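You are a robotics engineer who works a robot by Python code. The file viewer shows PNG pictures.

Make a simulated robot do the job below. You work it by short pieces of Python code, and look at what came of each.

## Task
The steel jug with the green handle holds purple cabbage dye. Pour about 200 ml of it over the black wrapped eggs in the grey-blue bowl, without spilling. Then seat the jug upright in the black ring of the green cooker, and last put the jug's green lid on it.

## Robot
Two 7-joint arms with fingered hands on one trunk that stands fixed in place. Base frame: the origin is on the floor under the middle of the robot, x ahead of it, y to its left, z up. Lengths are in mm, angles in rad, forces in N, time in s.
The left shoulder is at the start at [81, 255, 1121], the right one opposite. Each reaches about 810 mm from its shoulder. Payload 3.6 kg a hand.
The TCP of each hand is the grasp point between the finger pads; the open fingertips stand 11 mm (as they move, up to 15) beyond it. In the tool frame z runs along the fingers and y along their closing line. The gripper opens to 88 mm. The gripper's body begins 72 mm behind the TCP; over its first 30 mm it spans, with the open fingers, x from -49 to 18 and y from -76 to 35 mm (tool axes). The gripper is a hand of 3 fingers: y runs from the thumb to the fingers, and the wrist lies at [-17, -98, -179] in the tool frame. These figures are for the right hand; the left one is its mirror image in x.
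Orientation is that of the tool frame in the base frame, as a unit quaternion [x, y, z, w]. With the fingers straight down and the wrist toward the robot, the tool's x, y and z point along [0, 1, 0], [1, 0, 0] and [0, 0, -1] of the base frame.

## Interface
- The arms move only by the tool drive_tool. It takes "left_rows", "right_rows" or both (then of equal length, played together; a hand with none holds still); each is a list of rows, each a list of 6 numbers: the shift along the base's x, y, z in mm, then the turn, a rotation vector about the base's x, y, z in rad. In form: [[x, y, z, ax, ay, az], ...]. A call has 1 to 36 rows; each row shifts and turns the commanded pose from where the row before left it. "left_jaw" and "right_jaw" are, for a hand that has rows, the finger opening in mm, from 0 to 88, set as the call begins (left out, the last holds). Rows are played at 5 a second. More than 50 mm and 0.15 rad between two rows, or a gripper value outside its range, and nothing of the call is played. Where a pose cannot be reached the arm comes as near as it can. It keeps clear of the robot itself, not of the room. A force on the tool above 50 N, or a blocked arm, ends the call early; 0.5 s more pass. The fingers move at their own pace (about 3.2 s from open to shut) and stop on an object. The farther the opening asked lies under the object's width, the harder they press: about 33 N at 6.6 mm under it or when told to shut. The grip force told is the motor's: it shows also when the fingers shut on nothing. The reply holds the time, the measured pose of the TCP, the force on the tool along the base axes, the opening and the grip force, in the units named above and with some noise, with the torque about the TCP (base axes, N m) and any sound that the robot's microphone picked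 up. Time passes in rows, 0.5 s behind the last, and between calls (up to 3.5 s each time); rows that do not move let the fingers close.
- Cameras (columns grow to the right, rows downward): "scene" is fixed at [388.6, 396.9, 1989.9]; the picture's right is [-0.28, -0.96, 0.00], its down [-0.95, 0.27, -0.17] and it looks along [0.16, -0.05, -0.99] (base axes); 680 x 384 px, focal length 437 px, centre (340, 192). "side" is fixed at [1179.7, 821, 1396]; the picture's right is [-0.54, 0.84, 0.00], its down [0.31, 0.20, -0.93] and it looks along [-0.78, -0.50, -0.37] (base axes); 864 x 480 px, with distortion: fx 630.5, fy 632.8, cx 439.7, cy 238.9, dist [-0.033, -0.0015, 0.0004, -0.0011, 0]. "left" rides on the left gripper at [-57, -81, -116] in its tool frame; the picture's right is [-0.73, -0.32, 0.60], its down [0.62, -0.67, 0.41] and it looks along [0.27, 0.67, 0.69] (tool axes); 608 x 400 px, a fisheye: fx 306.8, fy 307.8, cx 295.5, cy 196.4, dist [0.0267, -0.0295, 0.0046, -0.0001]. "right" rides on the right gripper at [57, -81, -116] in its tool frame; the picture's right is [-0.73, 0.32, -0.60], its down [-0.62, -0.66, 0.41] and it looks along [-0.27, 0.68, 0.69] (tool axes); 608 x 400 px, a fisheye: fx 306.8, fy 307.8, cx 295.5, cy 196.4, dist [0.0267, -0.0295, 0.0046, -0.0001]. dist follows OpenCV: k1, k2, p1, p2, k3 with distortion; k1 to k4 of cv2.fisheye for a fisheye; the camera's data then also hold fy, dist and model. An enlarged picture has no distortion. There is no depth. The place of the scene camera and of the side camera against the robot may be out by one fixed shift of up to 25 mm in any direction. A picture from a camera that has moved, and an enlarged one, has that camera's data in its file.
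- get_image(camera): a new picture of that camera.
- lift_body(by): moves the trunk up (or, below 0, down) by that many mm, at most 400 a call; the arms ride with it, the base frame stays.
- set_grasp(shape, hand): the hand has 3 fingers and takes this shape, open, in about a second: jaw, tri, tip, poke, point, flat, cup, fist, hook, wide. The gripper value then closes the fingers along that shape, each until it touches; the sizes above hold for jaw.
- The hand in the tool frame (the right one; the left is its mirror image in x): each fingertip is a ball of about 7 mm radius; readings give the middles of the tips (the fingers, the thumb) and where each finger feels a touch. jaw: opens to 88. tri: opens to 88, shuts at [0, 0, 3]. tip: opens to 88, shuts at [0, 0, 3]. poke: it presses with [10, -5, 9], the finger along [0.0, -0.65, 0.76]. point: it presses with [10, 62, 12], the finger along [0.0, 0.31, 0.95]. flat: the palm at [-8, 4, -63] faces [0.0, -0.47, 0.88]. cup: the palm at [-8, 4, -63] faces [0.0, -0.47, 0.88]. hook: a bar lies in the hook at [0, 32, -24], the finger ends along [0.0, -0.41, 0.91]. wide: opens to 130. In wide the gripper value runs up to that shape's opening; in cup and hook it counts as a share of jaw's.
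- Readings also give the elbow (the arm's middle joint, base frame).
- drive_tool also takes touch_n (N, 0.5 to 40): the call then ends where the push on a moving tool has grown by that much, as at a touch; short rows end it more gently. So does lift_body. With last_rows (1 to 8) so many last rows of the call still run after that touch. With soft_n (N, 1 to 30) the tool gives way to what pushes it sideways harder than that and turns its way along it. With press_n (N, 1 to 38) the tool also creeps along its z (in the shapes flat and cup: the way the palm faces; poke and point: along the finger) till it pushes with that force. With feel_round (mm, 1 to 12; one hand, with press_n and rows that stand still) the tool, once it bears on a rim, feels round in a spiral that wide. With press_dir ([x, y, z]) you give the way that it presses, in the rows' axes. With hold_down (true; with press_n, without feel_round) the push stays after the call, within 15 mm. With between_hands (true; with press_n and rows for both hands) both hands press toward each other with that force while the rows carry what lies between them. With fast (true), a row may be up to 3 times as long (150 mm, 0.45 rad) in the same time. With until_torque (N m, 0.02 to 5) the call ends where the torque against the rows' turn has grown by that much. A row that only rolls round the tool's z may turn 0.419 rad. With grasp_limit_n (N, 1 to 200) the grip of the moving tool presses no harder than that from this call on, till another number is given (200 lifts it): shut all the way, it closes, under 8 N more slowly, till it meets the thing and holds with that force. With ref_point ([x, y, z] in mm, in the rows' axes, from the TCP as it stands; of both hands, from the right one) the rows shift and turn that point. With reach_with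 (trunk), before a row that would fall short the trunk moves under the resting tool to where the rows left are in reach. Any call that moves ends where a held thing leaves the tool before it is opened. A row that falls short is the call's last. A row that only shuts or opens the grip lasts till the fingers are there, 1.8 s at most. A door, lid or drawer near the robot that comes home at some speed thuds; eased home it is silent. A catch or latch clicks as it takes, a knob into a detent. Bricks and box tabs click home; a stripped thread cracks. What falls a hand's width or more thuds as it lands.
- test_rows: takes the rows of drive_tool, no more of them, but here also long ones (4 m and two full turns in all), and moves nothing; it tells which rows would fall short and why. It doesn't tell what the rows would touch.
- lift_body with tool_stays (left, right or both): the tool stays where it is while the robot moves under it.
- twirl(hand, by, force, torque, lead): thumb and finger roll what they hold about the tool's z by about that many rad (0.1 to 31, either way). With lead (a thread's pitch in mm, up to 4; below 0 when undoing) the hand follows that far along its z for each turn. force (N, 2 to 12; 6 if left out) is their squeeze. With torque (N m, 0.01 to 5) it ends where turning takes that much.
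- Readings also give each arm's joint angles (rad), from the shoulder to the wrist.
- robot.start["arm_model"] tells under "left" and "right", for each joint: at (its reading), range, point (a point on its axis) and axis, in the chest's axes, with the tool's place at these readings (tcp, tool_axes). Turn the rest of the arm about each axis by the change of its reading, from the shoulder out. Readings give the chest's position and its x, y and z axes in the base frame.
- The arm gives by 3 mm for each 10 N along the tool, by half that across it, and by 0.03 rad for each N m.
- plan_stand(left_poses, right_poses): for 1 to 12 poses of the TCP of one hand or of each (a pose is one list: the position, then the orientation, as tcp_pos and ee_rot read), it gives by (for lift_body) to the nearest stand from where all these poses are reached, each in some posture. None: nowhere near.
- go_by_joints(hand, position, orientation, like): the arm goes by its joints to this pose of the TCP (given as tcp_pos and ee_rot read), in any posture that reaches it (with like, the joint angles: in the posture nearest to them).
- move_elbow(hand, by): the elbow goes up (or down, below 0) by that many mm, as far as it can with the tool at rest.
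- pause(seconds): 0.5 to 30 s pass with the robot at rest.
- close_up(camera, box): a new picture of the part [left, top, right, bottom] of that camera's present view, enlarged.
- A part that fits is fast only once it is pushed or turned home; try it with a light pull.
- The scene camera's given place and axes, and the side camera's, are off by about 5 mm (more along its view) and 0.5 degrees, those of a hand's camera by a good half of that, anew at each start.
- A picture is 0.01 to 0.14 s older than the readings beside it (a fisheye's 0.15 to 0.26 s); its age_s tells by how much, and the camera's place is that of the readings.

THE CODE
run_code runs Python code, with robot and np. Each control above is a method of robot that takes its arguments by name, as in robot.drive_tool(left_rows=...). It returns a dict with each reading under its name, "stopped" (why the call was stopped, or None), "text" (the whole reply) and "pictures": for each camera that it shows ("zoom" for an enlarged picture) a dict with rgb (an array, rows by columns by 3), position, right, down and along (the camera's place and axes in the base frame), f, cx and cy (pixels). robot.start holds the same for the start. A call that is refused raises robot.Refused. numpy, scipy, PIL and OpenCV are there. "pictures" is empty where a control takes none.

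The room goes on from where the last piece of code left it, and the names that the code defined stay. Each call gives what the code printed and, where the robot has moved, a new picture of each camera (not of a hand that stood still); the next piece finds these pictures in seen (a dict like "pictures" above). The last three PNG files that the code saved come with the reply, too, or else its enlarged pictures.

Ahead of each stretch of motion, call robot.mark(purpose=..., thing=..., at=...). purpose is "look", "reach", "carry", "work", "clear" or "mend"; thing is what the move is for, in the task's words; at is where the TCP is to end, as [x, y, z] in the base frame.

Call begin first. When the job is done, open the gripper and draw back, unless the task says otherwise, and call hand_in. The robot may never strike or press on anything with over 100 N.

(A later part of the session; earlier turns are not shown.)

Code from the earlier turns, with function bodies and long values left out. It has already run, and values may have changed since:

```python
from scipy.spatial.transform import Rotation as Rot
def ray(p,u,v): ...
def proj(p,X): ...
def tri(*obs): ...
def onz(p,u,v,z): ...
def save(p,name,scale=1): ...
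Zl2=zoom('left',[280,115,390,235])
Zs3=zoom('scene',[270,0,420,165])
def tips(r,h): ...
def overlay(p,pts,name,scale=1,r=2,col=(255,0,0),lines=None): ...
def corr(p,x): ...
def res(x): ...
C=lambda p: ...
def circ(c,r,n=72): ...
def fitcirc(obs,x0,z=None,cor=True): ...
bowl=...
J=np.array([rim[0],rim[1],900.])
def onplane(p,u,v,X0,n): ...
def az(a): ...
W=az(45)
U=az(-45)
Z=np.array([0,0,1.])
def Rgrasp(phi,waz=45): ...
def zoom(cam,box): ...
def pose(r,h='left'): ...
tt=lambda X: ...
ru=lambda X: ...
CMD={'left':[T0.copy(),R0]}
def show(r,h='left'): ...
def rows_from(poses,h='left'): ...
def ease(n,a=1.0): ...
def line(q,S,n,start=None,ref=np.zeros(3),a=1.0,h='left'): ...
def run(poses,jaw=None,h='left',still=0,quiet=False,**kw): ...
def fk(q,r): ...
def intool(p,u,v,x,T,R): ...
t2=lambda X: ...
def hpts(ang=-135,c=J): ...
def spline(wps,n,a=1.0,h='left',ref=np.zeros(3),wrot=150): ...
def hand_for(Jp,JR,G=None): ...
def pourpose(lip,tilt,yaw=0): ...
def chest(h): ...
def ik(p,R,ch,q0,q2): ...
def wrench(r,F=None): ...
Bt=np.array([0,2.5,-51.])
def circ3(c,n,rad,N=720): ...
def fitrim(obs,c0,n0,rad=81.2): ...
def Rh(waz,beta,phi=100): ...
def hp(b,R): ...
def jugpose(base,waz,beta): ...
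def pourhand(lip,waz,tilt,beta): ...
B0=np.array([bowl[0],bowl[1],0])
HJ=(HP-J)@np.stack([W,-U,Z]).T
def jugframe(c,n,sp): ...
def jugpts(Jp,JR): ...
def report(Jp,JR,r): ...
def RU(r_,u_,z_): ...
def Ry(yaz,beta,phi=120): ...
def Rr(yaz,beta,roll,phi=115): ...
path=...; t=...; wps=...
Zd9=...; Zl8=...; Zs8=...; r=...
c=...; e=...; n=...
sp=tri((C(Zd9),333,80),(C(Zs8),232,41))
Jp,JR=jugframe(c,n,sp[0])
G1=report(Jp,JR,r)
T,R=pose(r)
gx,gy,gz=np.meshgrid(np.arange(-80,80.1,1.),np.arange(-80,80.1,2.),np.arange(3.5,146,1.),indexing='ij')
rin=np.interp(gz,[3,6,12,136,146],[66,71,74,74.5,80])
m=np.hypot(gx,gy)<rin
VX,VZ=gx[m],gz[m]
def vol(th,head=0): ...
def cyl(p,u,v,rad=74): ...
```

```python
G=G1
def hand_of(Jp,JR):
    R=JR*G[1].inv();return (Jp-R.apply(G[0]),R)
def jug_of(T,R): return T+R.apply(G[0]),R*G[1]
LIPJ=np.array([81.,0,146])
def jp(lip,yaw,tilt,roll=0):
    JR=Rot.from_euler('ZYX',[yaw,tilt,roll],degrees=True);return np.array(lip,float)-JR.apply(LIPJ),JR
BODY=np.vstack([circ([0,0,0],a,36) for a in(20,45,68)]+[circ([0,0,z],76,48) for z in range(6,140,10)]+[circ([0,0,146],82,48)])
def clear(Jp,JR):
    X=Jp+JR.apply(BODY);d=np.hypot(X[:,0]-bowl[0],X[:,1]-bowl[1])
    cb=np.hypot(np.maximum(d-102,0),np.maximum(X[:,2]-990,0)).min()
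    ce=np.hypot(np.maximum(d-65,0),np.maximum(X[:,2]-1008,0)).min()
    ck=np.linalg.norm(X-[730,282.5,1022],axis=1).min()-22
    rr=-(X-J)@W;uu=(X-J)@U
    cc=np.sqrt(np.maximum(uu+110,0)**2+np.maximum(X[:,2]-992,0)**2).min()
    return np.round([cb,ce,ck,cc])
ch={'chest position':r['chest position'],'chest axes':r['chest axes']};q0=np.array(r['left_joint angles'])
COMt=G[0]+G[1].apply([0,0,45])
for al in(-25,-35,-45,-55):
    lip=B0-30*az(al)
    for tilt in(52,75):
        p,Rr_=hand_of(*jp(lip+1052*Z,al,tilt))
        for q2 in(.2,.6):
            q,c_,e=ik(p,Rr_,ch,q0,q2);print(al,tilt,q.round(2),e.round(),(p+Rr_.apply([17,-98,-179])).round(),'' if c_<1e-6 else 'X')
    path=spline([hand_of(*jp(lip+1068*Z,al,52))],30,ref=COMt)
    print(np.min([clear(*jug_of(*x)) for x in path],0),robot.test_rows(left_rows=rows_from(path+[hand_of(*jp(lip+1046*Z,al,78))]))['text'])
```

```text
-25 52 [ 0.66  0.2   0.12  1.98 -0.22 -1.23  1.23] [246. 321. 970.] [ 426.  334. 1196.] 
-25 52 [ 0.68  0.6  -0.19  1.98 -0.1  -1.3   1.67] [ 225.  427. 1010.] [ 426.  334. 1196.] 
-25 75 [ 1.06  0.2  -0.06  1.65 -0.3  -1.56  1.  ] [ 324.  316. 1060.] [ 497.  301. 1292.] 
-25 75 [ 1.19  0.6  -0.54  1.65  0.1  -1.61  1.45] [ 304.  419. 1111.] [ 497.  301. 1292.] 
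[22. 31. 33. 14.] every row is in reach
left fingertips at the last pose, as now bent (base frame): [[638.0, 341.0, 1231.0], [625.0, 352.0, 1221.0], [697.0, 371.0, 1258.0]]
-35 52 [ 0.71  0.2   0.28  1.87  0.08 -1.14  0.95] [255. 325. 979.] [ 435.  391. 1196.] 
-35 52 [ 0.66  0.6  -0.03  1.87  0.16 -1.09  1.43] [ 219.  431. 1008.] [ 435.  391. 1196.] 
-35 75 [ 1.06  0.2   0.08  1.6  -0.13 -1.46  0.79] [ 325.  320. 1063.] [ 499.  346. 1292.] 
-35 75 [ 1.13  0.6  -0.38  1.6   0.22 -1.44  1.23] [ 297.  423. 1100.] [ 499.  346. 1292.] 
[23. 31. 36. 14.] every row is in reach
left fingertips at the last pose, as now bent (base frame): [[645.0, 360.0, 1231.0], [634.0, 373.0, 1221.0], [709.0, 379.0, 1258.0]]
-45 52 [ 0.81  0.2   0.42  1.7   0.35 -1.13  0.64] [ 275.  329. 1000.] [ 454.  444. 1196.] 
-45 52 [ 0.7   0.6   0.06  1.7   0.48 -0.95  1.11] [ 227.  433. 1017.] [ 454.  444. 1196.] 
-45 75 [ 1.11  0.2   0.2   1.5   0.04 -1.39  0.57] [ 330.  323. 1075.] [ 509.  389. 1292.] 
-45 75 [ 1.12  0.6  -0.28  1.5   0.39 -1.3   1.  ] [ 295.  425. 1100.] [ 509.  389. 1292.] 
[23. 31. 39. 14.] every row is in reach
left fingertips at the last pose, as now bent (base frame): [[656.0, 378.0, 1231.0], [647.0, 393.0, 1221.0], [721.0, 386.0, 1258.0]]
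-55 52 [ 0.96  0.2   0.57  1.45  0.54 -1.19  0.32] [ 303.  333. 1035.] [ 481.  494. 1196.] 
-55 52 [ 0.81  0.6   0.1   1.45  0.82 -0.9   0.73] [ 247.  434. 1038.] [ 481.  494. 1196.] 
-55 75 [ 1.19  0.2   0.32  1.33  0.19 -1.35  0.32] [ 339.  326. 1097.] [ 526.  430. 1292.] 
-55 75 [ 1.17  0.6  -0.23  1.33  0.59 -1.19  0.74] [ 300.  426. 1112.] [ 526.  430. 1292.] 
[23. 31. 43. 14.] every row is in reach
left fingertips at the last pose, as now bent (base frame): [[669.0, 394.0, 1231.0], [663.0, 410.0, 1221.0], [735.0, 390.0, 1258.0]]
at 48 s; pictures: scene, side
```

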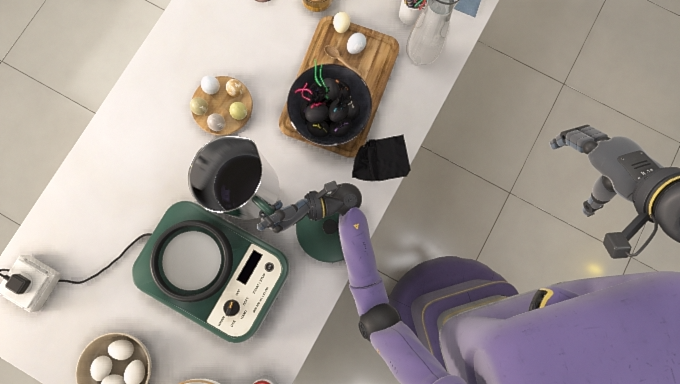

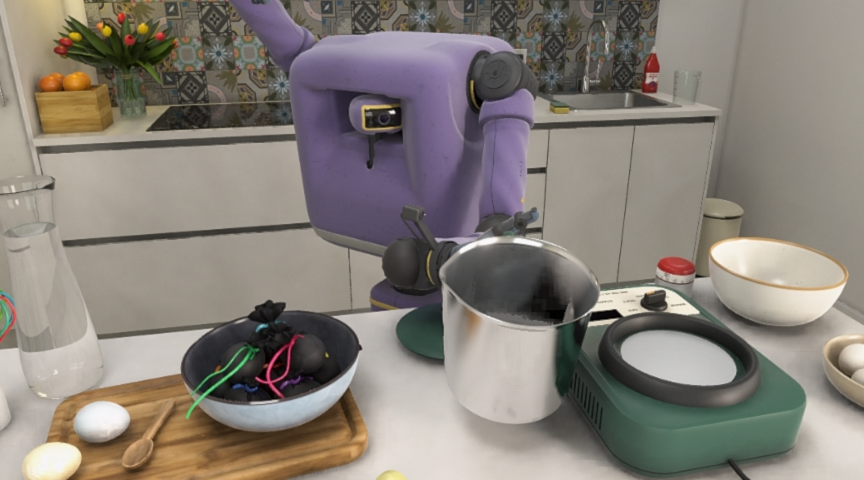

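```python
def jpath(target,n,ref=np.array([0,0,45.]),a=1.0,bump=0):
    J0,R0_=jug_of(*CMD['left']);J1,R1_=target
    e0=R0_.as_euler('ZYX');e1=R1_.as_euler('ZYX');p0=J0+R0_.apply(ref);p1=J1+R1_.apply(ref);out=[]
    for t in ease(n,a):
        Q=Rot.from_euler('ZYX',e0+(e1-e0)*t);out.append(hand_of(p0+(p1-p0)*t-Q.apply(ref)+Z*bump*4*t*(1-t),Q))
    return out
AL=-30;LIP0=B0-28*az(AL)
path=jpath(jp(LIP0+1066*Z,AL,52),28)
print(np.min([clear(*jug_of(*x)) for x in path],0))
t=robot.test_rows(left_rows=rows_from(path))['text'];print(t)
robot.mark(purpose='carry',thing='steel jug',at=[float(v) for v in path[-1][0].round()])
if t.startswith('every'):
    r=run(path,still=8);wrench(r)
    Zd9=zoom('side',[170,130,530,440]);Zs8=zoom('scene',[230,50,420,220]);Zl8=zoom('left',[140,110,400,350])
```

```text
[20. 28. 32. 14.]
every row is in reach
left fingertips at the last pose, as now bent (base frame): [[580.0, 386.0, 1195.0], [573.0, 395.0, 1179.0], [628.0, 419.0, 1237.0]]
clock: 54.9
left_tcp_pos: [628.5, 398.0, 1170.4]
left_ee_rot: [0.256, 0.818, 0.027, 0.513]
left_ft_force: [-0.3, 0.1, -10.9]
left_mean force: [0.03, 0.07, -11.37]
left_ft_torque: [0.15, -0.05, 0.02]
left_grip_width: 0.0
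left_grasp_force: 32.6
left_shape: hook
left_fingertips: [[-10.6, -21.3, -50.5], [9.9, -21.8, -50.0], [-46.3, 38.4, -36.1]]
left_touch: [[-13.4, 0.0, -39.8], -, [-20.9, 2.5, -53.8]]
left_joint angles: [0.707, 0.646, -0.152, 1.948, 0.04, -1.237, 1.602]
left_elbow: [226.6, 438.6, 1025.3]
left joints allow a turn about the tool's z of: [6.109, -3.491]
chest position: [40.2, 2.1, 1212.4]
F(w,u,z) [  0.14   0.11 -11.39] M at bar (w,u,z) [ 0.518 -0.091  0.023] bar [ 115.5   54.  1195.2]
at 56 s; pictures: scene, left, side, 106_zoom.png, 107_zoom.png, 108_zoom.png
```

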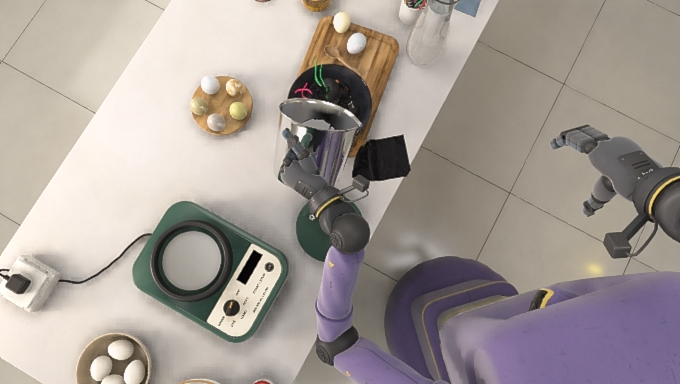

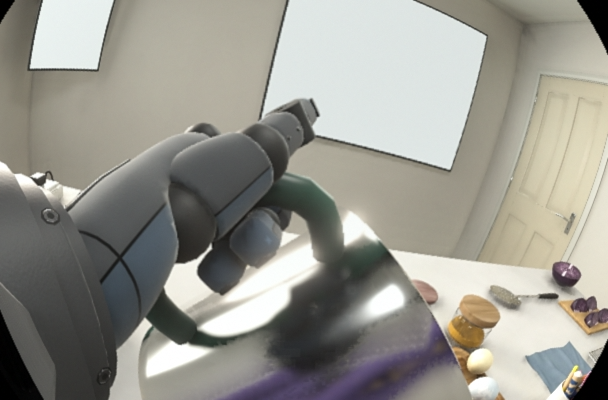

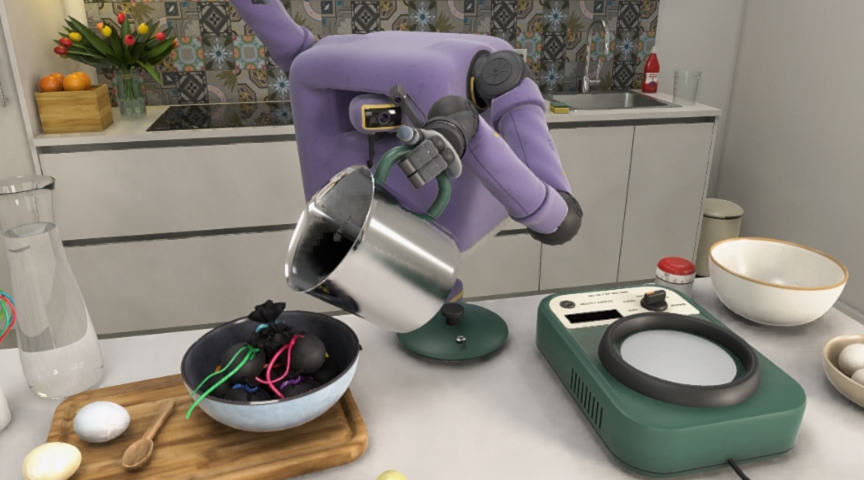

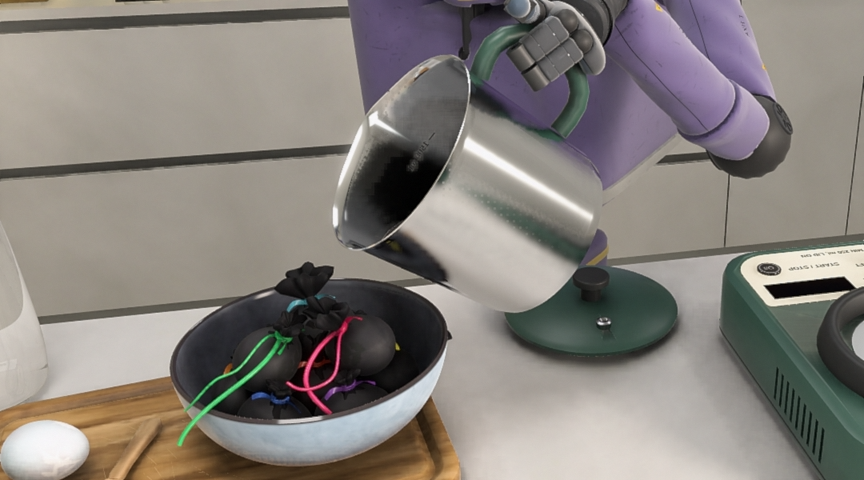

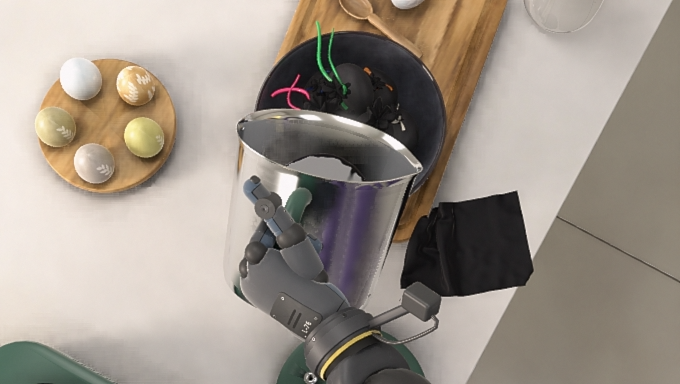

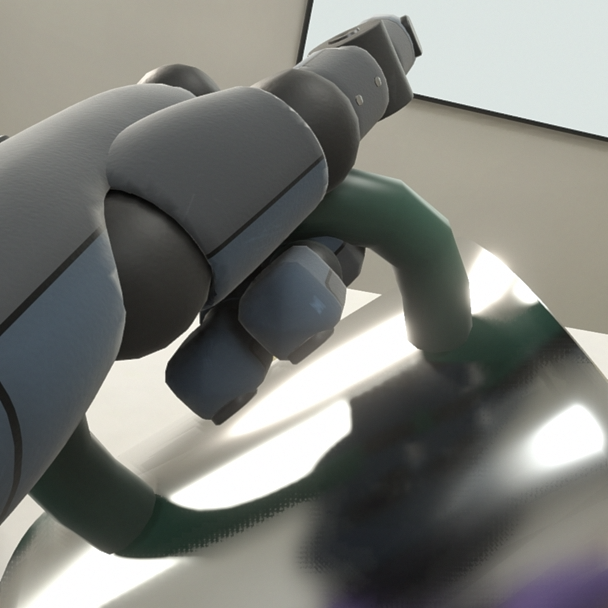

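```python
r=robot.pause(seconds=3);wrench(r)
c,n,e=fitrim([(Zd9,[(333,215),(341,175),(338,240),(357,250),(385,238),(420,203),(450,157),(468,110),(470,80),(450,55)]),(Zs8,[(237,126),(255,113),(290,109),(340,118),(243,142),(275,162),(320,178)])],[700,350,1130],jug_of(*pose(r))[1].apply(Z))
sp=tri((C(Zd9),368,113),(C(Zs8),423,171));print(sp,e)
Jq,JQ=jug_of(*pose(r));print('pred',Jq,JQ.as_euler('ZYX',degrees=True),'lip',Jq+JQ.apply(LIPJ))
print('fit tilt',np.degrees(np.arccos(n[2])),'az',np.degrees(np.arctan2(n[1],n[0])));X=circ3(c,n,81.2);print('lip',X[X[:,2].argmin()],'bowl',bowl)
overlay(C(Zd9),jugpts(Jq,JQ),'a.png',r=1)
Zr8=zoom('right',[20,0,210,160]);save(Zr8,'b.png',1.4)
```

```text
F(w,u,z) [  0.06   0.16 -11.51] M at bar (w,u,z) [ 0.508 -0.138 -0.011] bar [ 115.5   54.  1195.3]
(array([ 636.192,  272.017, 1133.716]), [0.0, 0.0]) [ 0.1  0.3  0.2  0.3 -0.2 -0.8  0.1  1.   0.6 -0.2  0.  -0.3  0.5 -1.  -0.2 -1.2  0. ]
pred [ 584.041  407.06  1040.212] [-29.7    52.246  -0.05 ] lip [ 727.455  325.408 1065.56 ]
fit tilt 51.71284879340754 az -32.08144934454483
lip [ 726.95   320.918 1068.511] bowl [751.772 311.395 989.812 101.515]
at 59 s; pictures: scene, side, a.png, b.png
```

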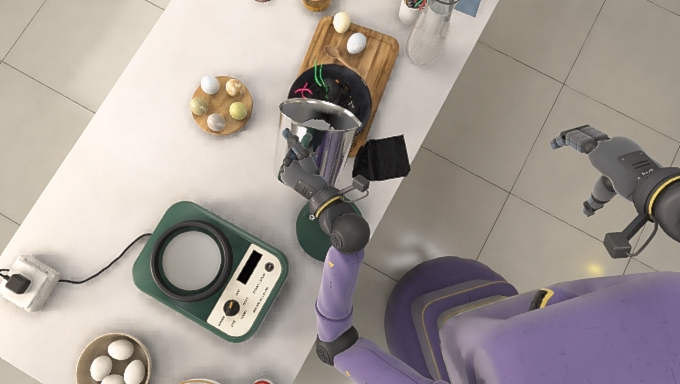

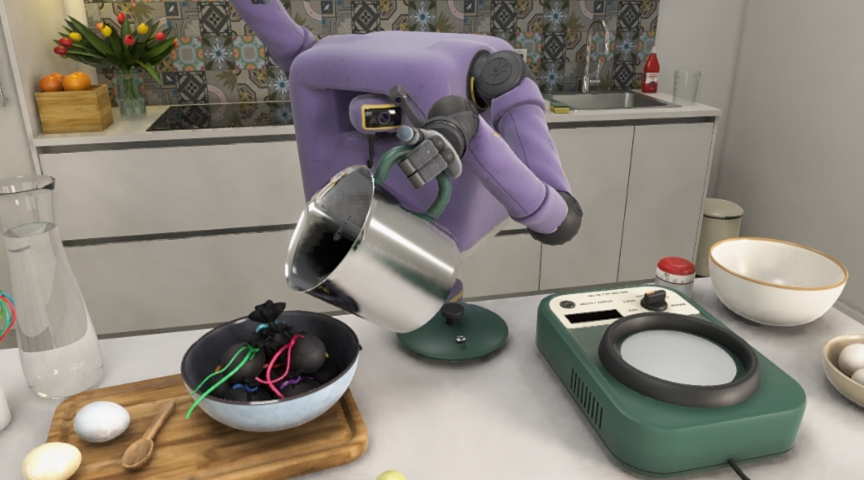

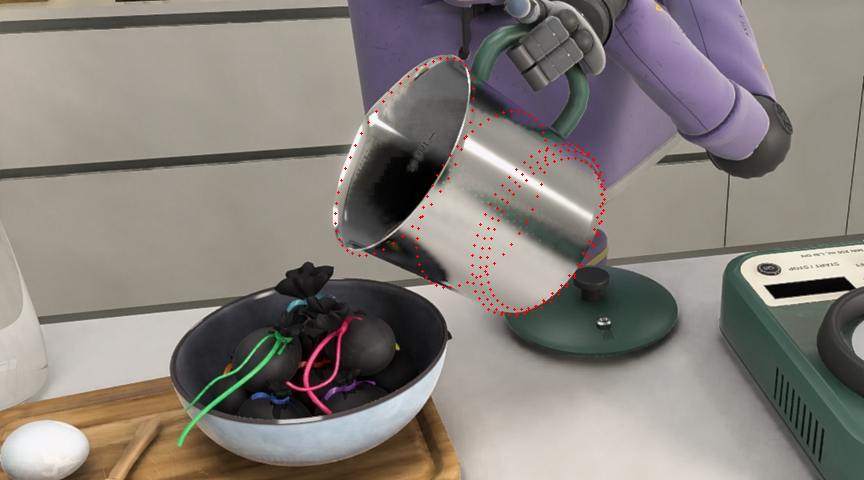

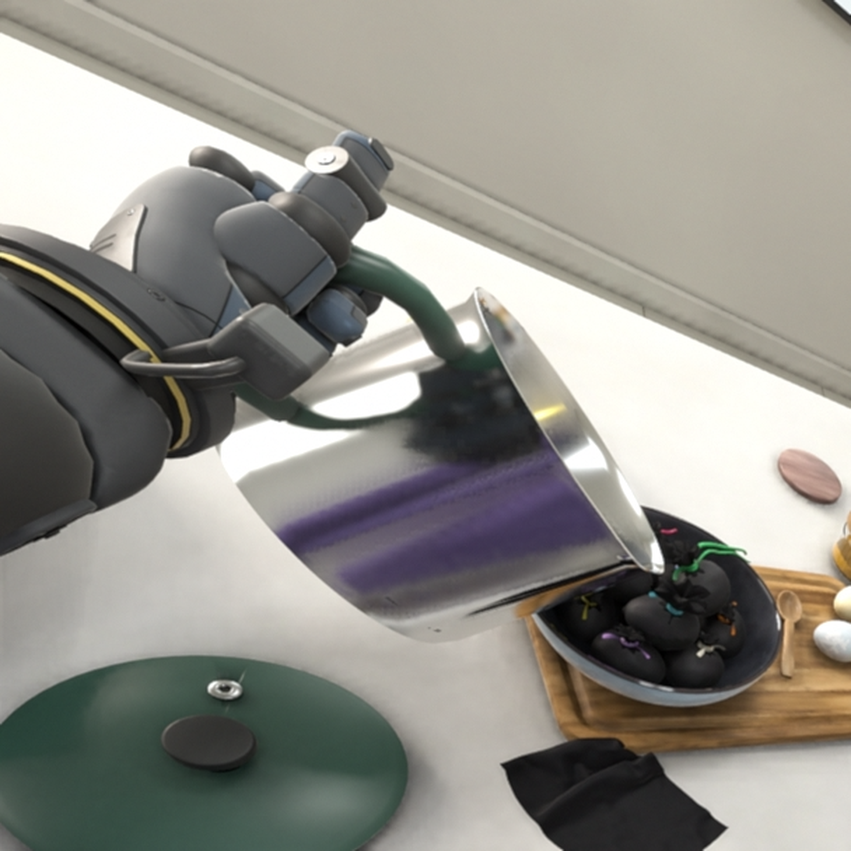

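```python
def front(p,u,v,Jq,JQ,rad=74):
    o,d=ray(C(p),u,v);o=JQ.inv().apply(o-Jq);d=JQ.inv().apply(d);a=d[:2]@d[:2];b=2*o[:2]@d[:2];cc=o[:2]@o[:2]-rad**2
    return o+d*(-b+np.sqrt(b*b-4*a*cc))/2/a
Jf,JF=jugframe(c,n,sp[0]);G2=report(Jf,JF,r)
f=front(Zs8,325,156,Jf,JF);hd=(Jf+JF.apply(f))[2]-(Jf+JF.apply([80,0,146]))[2];print(f,hd,vol(51.7,hd))
robot.mark(purpose='work',thing='purple cabbage dye over the black wrapped eggs',at=[float(v) for v in hand_of(*jp(LIP0+1046*Z,AL,70))[0].round()])
path=jpath(jp(LIP0+1052*Z,AL,59.5),9,ref=LIPJ);print(np.min([clear(*jug_of(*x)) for x in path],0))
r=run(path,still=12,quiet=True);wrench(r);print(jug_of(*pose(r))[1].as_euler('ZYX',degrees=True))
Zd9=zoom('side',[200,220,420,420]);Zs8=zoom('scene',[270,70,380,150]);Zr8=zoom('right',[90,50,190,150])
```

```text
base [ 587.1  408.4 1041.8] [ 116.7   57.  1041.8] yaw,pitch,roll [-33.7  51.7  -1.2] lowest 986.0
jug in tool [125.2 -46.8  23.1] [[0.319, -0.337, 0.886], [0.203, 0.937, 0.284], [-0.926, 0.089, 0.367]]
[ 73.111  11.437 106.236] -19.385155306423258 (np.float64(433.77), np.float64(40.49242686216198), np.float64(34.35205523664615))
[ 20.  24.  21. 150.]
F(w,u,z) [  0.03   0.1  -11.53] M at bar (w,u,z) [ 0.37  -0.083 -0.031] bar [ 110.8   70.1 1201.4]
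[-29.799  59.984   0.185]
at 63 s; pictures: scene, left, side, 114_zoom.png, 115_zoom.png, 116_zoom.png
```

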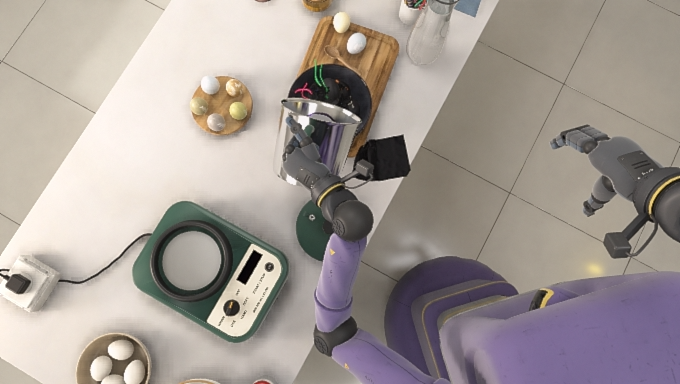

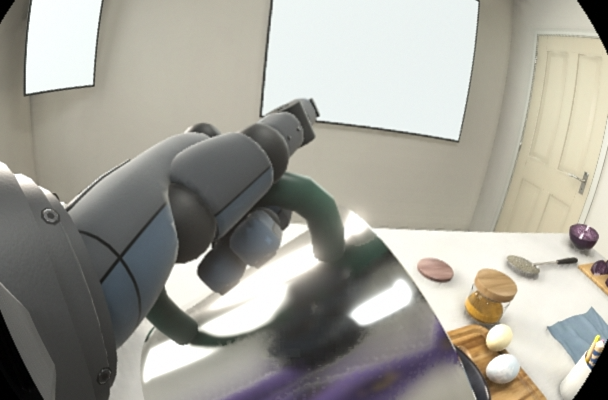

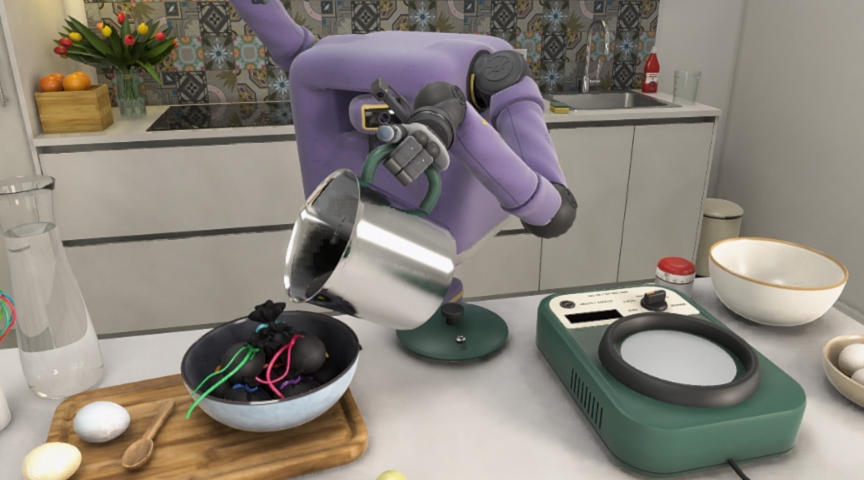

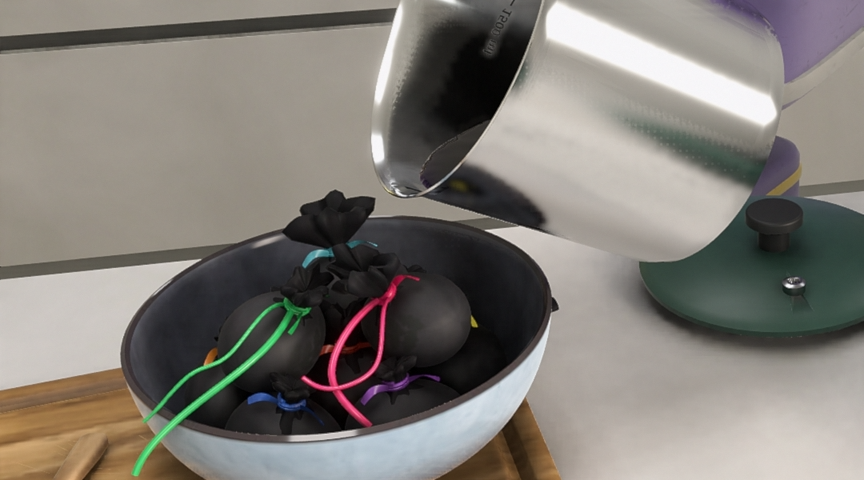

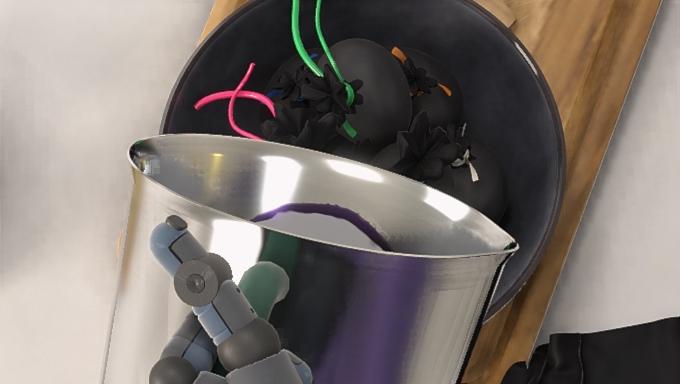

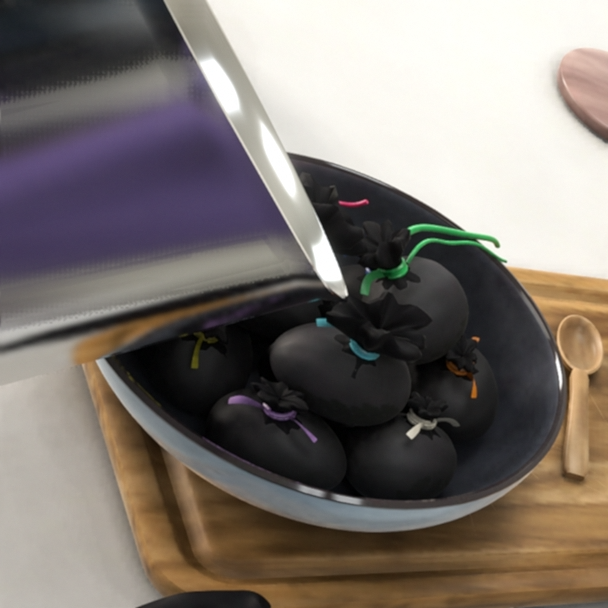

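```python
FREF=-11.48
def poured(r): return (r['left_mean force'][2]-FREF)/9.81*1000
path=jpath(jp(LIP0+1047*Z,AL,62.8),5,ref=LIPJ)
r=run(path,still=4,quiet=True);wrench(r);print(jug_of(*pose(r))[1].as_euler('ZYX',degrees=True),poured(r))
Zd9=zoom('side',[200,220,460,420]);Zs8=zoom('scene',[270,70,380,150]);Zr8=zoom('right',[70,50,190,160])
```

```text
F(w,u,z) [  0.13  -0.18 -11.4 ] M at bar (w,u,z) [ 0.35  -0.065 -0.002] bar [ 108.3   79.9 1204.4]
[-30.16   62.82   -0.326] 10.193679918450524
at 66 s; pictures: scene, left, side, 119_zoom.png, 120_zoom.png, 121_zoom.png
```

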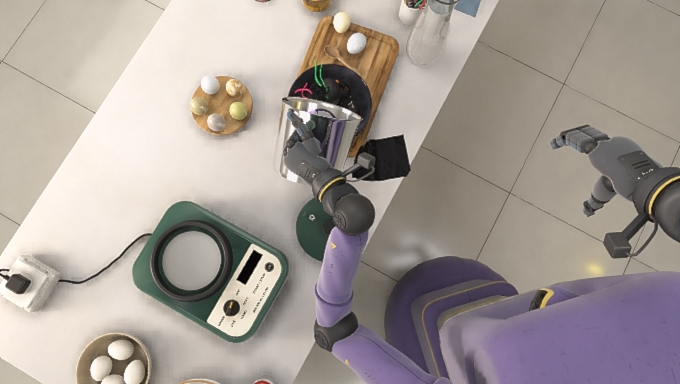

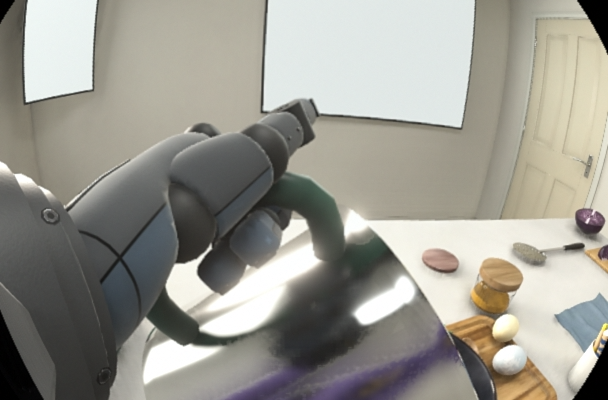

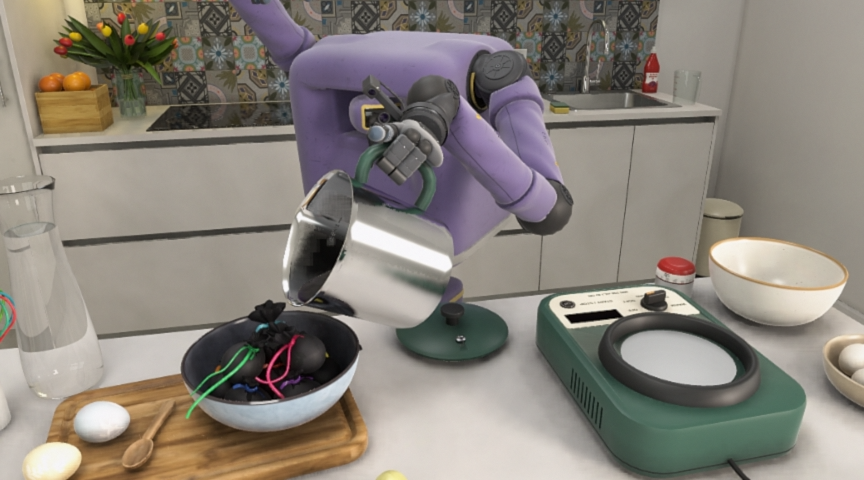

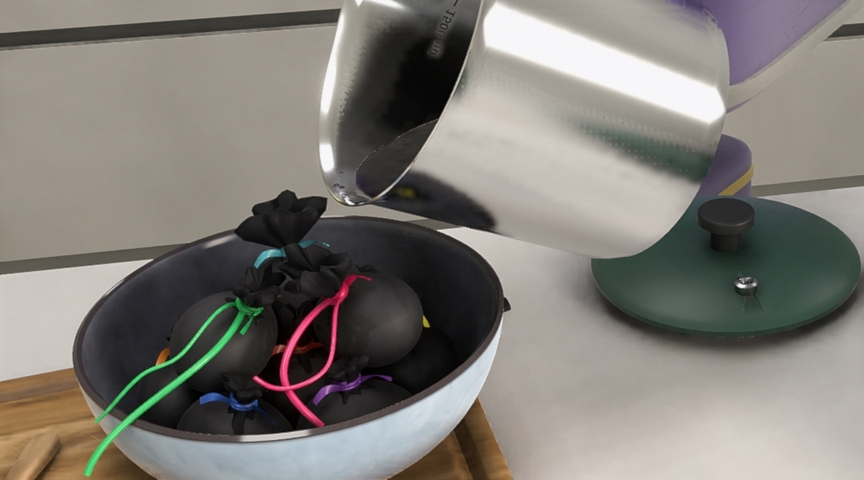

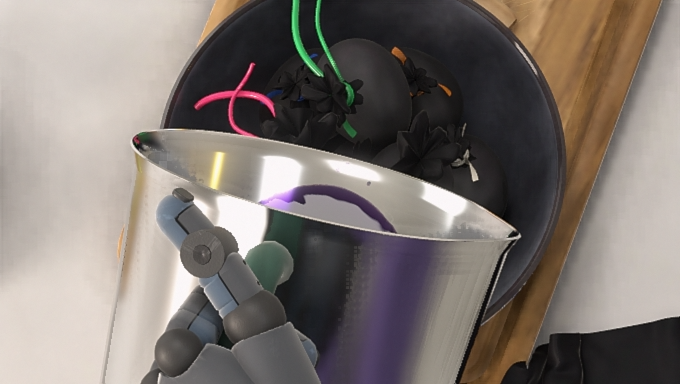

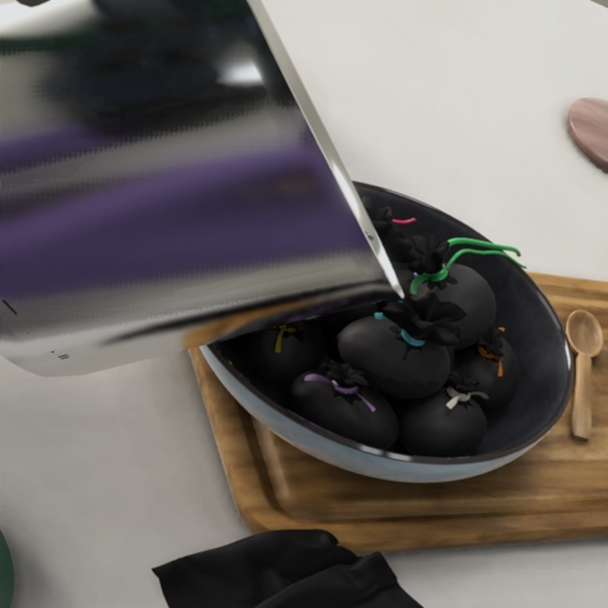

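```python
path=jpath(jp(LIP0+1045*Z,AL,65),4,ref=LIPJ)
r=run(path,still=3,quiet=True);wrench(r);print(jug_of(*pose(r))[1].as_euler('ZYX',degrees=True),poured(r))
Zd9=zoom('side',[200,220,460,420]);Zs8=zoom('scene',[270,70,380,150]);Zr8=zoom('right',[70,50,190,160])
```

```text
F(w,u,z) [  0.39   0.06 -11.43] M at bar (w,u,z) [ 0.271 -0.026  0.002] bar [ 107.4   86.7 1208.1]
[-29.509  65.079   0.414] 7.135575942915421
at 69 s; pictures: scene, left, side, 124_zoom.png, 125_zoom.png, 126_zoom.png
```

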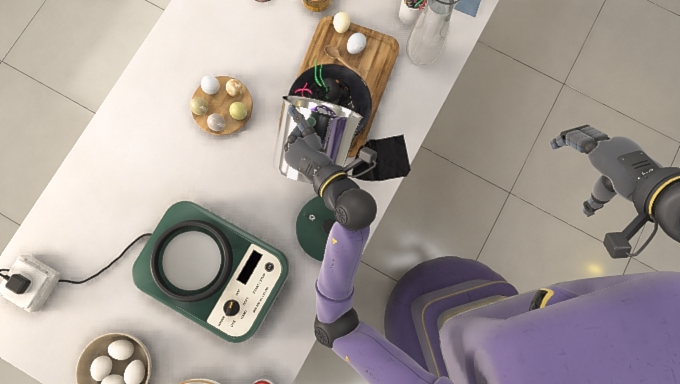

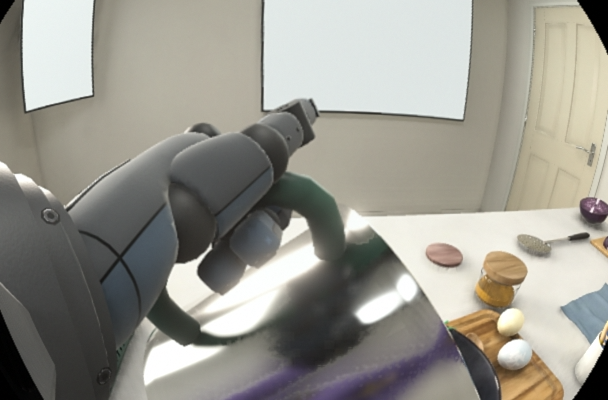

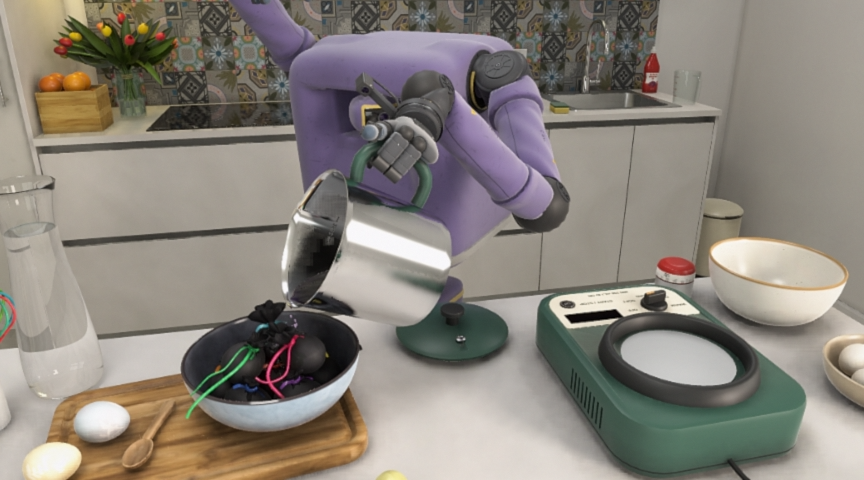

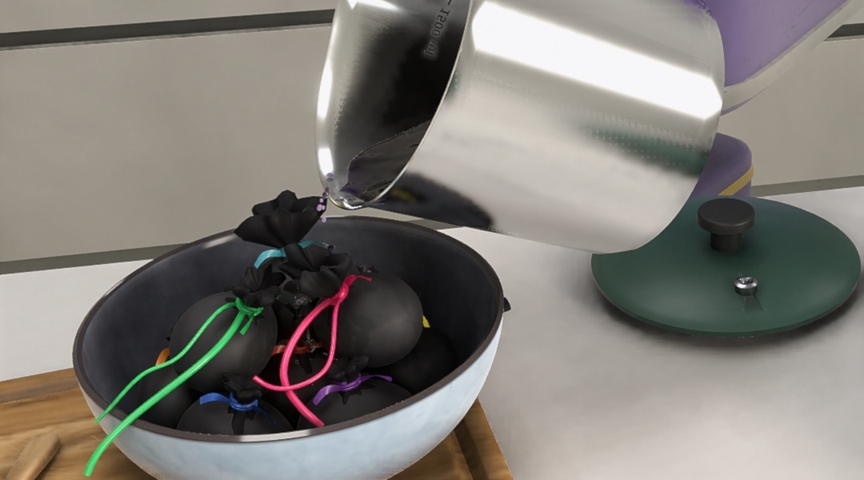

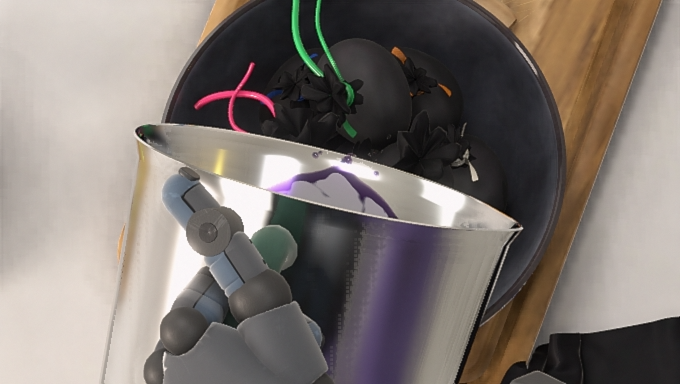

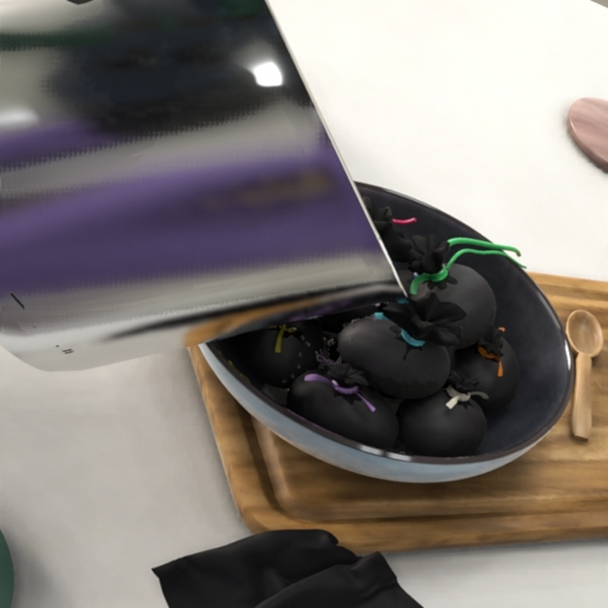

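```python
print('exit',onz(C(Zs8),346,158,1047),'gap',onz(C(Zs3),302,240,985))
LIP1=LIP0+np.array([6,6,0])
path=jpath(jp(LIP1+1041*Z,AL,68.5),14,ref=LIPJ,a=.5);print(np.min([clear(*jug_of(*x)) for x in path],0))
r=run(path,still=2,quiet=True);wrench(r);print(jug_of(*pose(r))[1].as_euler('ZYX',degrees=True),poured(r))
Zd9=zoom('side',[170,240,430,470]);Zs8=zoom('scene',[260,50,400,170]);Zr8=zoom('right',[70,50,190,160])
```

```text
exit [ 734.044  321.393 1047.   ] gap [754.816 311.47  985.   ]
[ 24.  22.  14. 160.]
F(w,u,z) [  0.02   0.02 -10.73] M at bar (w,u,z) [ 0.212 -0.019 -0.01 ] bar [  97.3   96.1 1212. ]
[-29.699  68.764   0.13 ] 78.49133537206927
at 78 s; pictures: scene, left, side, 129_zoom.png, 130_zoom.png, 131_zoom.png
```

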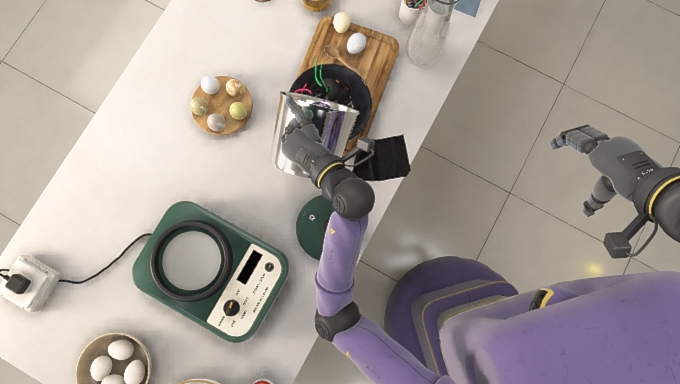

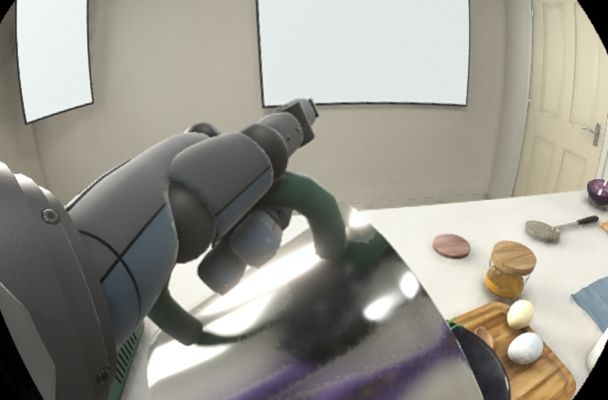

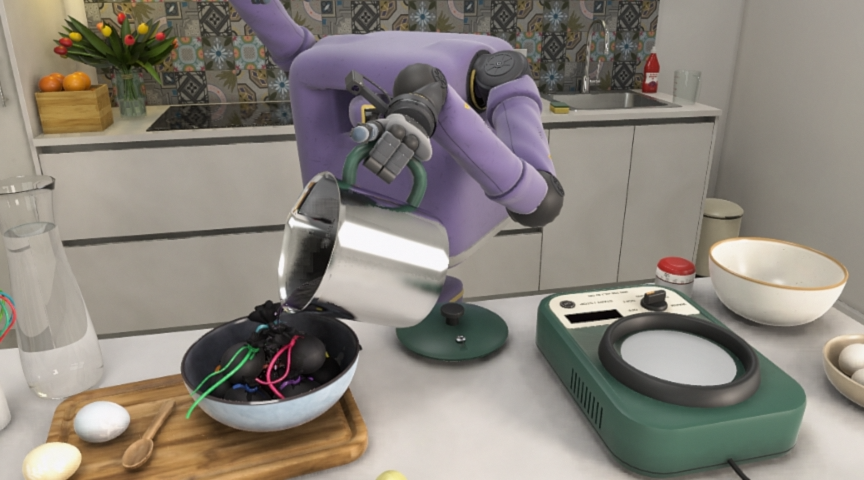

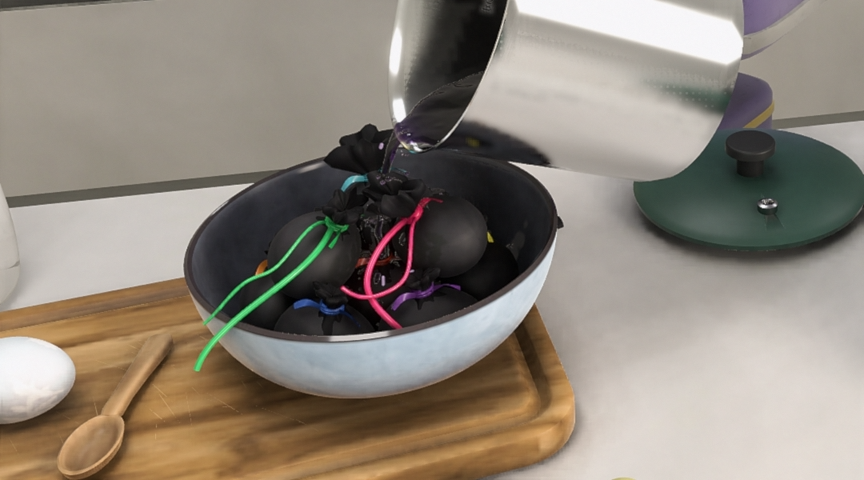

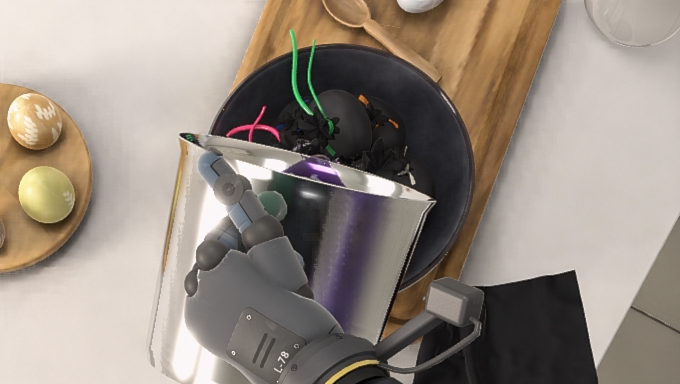

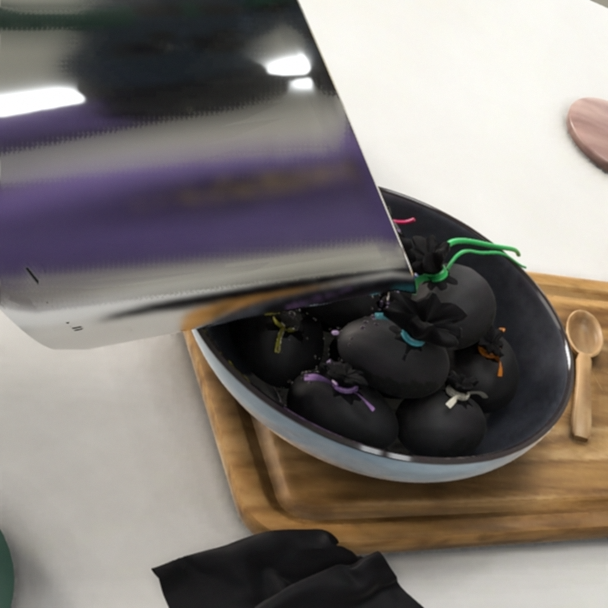

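```python
path=jpath(jp(LIP1+1041*Z,AL,71),9,ref=LIPJ,a=.5)
r=run(path,still=8,quiet=True);wrench(r);print(jug_of(*pose(r))[1].as_euler('ZYX',degrees=True),poured(r))
r=robot.pause(seconds=2);print(poured(r),r['clock'])
Zd9=zoom('side',[170,240,430,470]);Zs8=zoom('scene',[260,50,400,170]);Zl8=zoom('left',[140,110,400,350])
```

```text
F(w,u,z) [  0.18   0.06 -10.63] M at bar (w,u,z) [ 0.184 -0.057  0.004] bar [  93.8  102.5 1217.7]
[-29.57   71.161   0.271] 88.68501529051997
102.95616717635063 88.3
at 90 s; pictures: scene, left, side, 135_zoom.png, 136_zoom.png, 137_zoom.png
```

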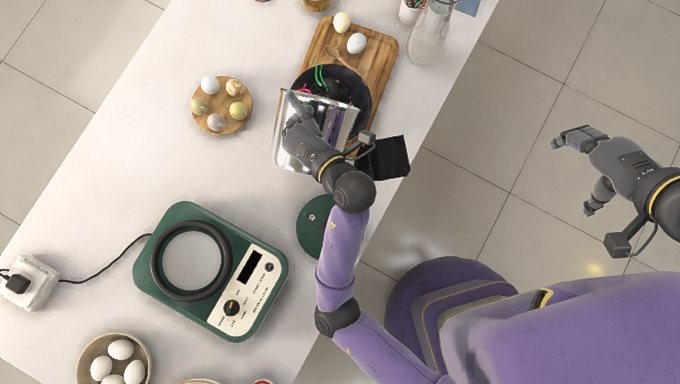

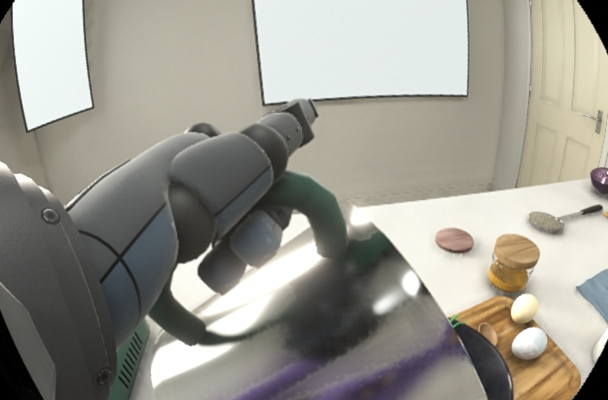

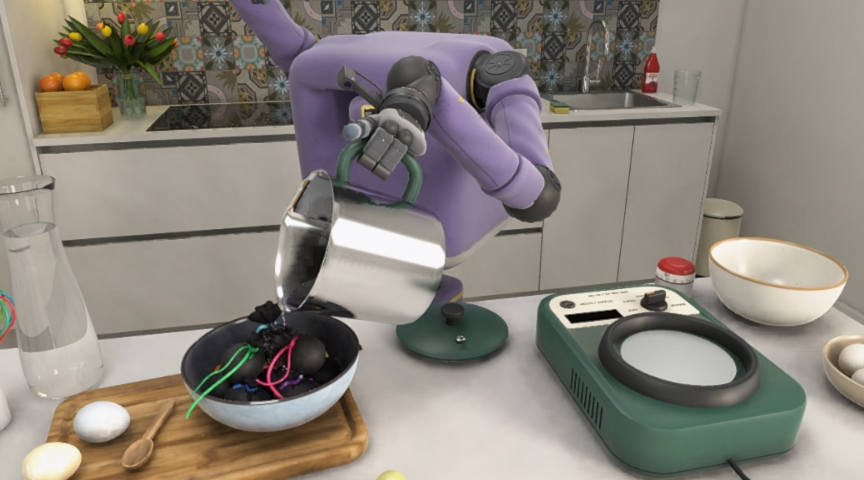

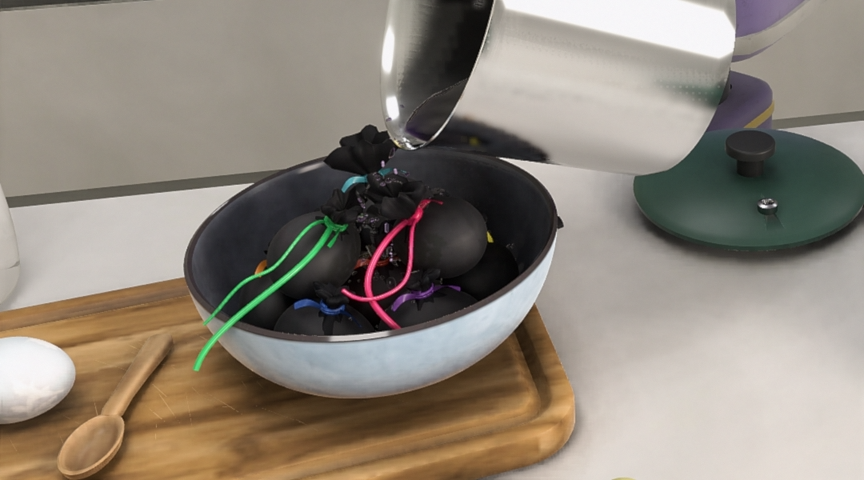

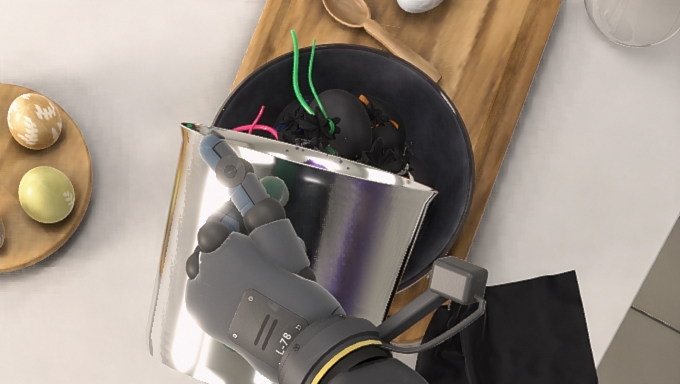

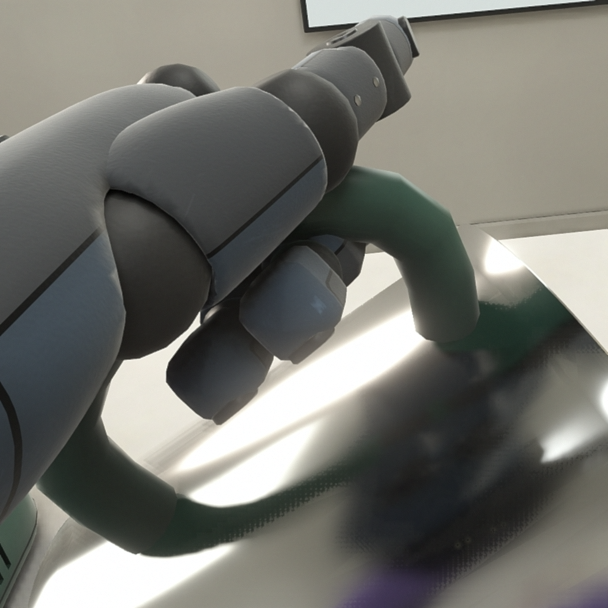

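```python
Zd9=zoom('side',[230,130,470,340]);Zs8=zoom('scene',[260,70,400,185])
Jq,JQ=jug_of(*pose(r))
save(Zd9,'a.png');save(Zs8,'b.png');overlay(C(Zd9),jugpts(Jq,JQ),'c.png',r=1)
```

```text
at 95 s; pictures: a.png, b.png, c.png
```

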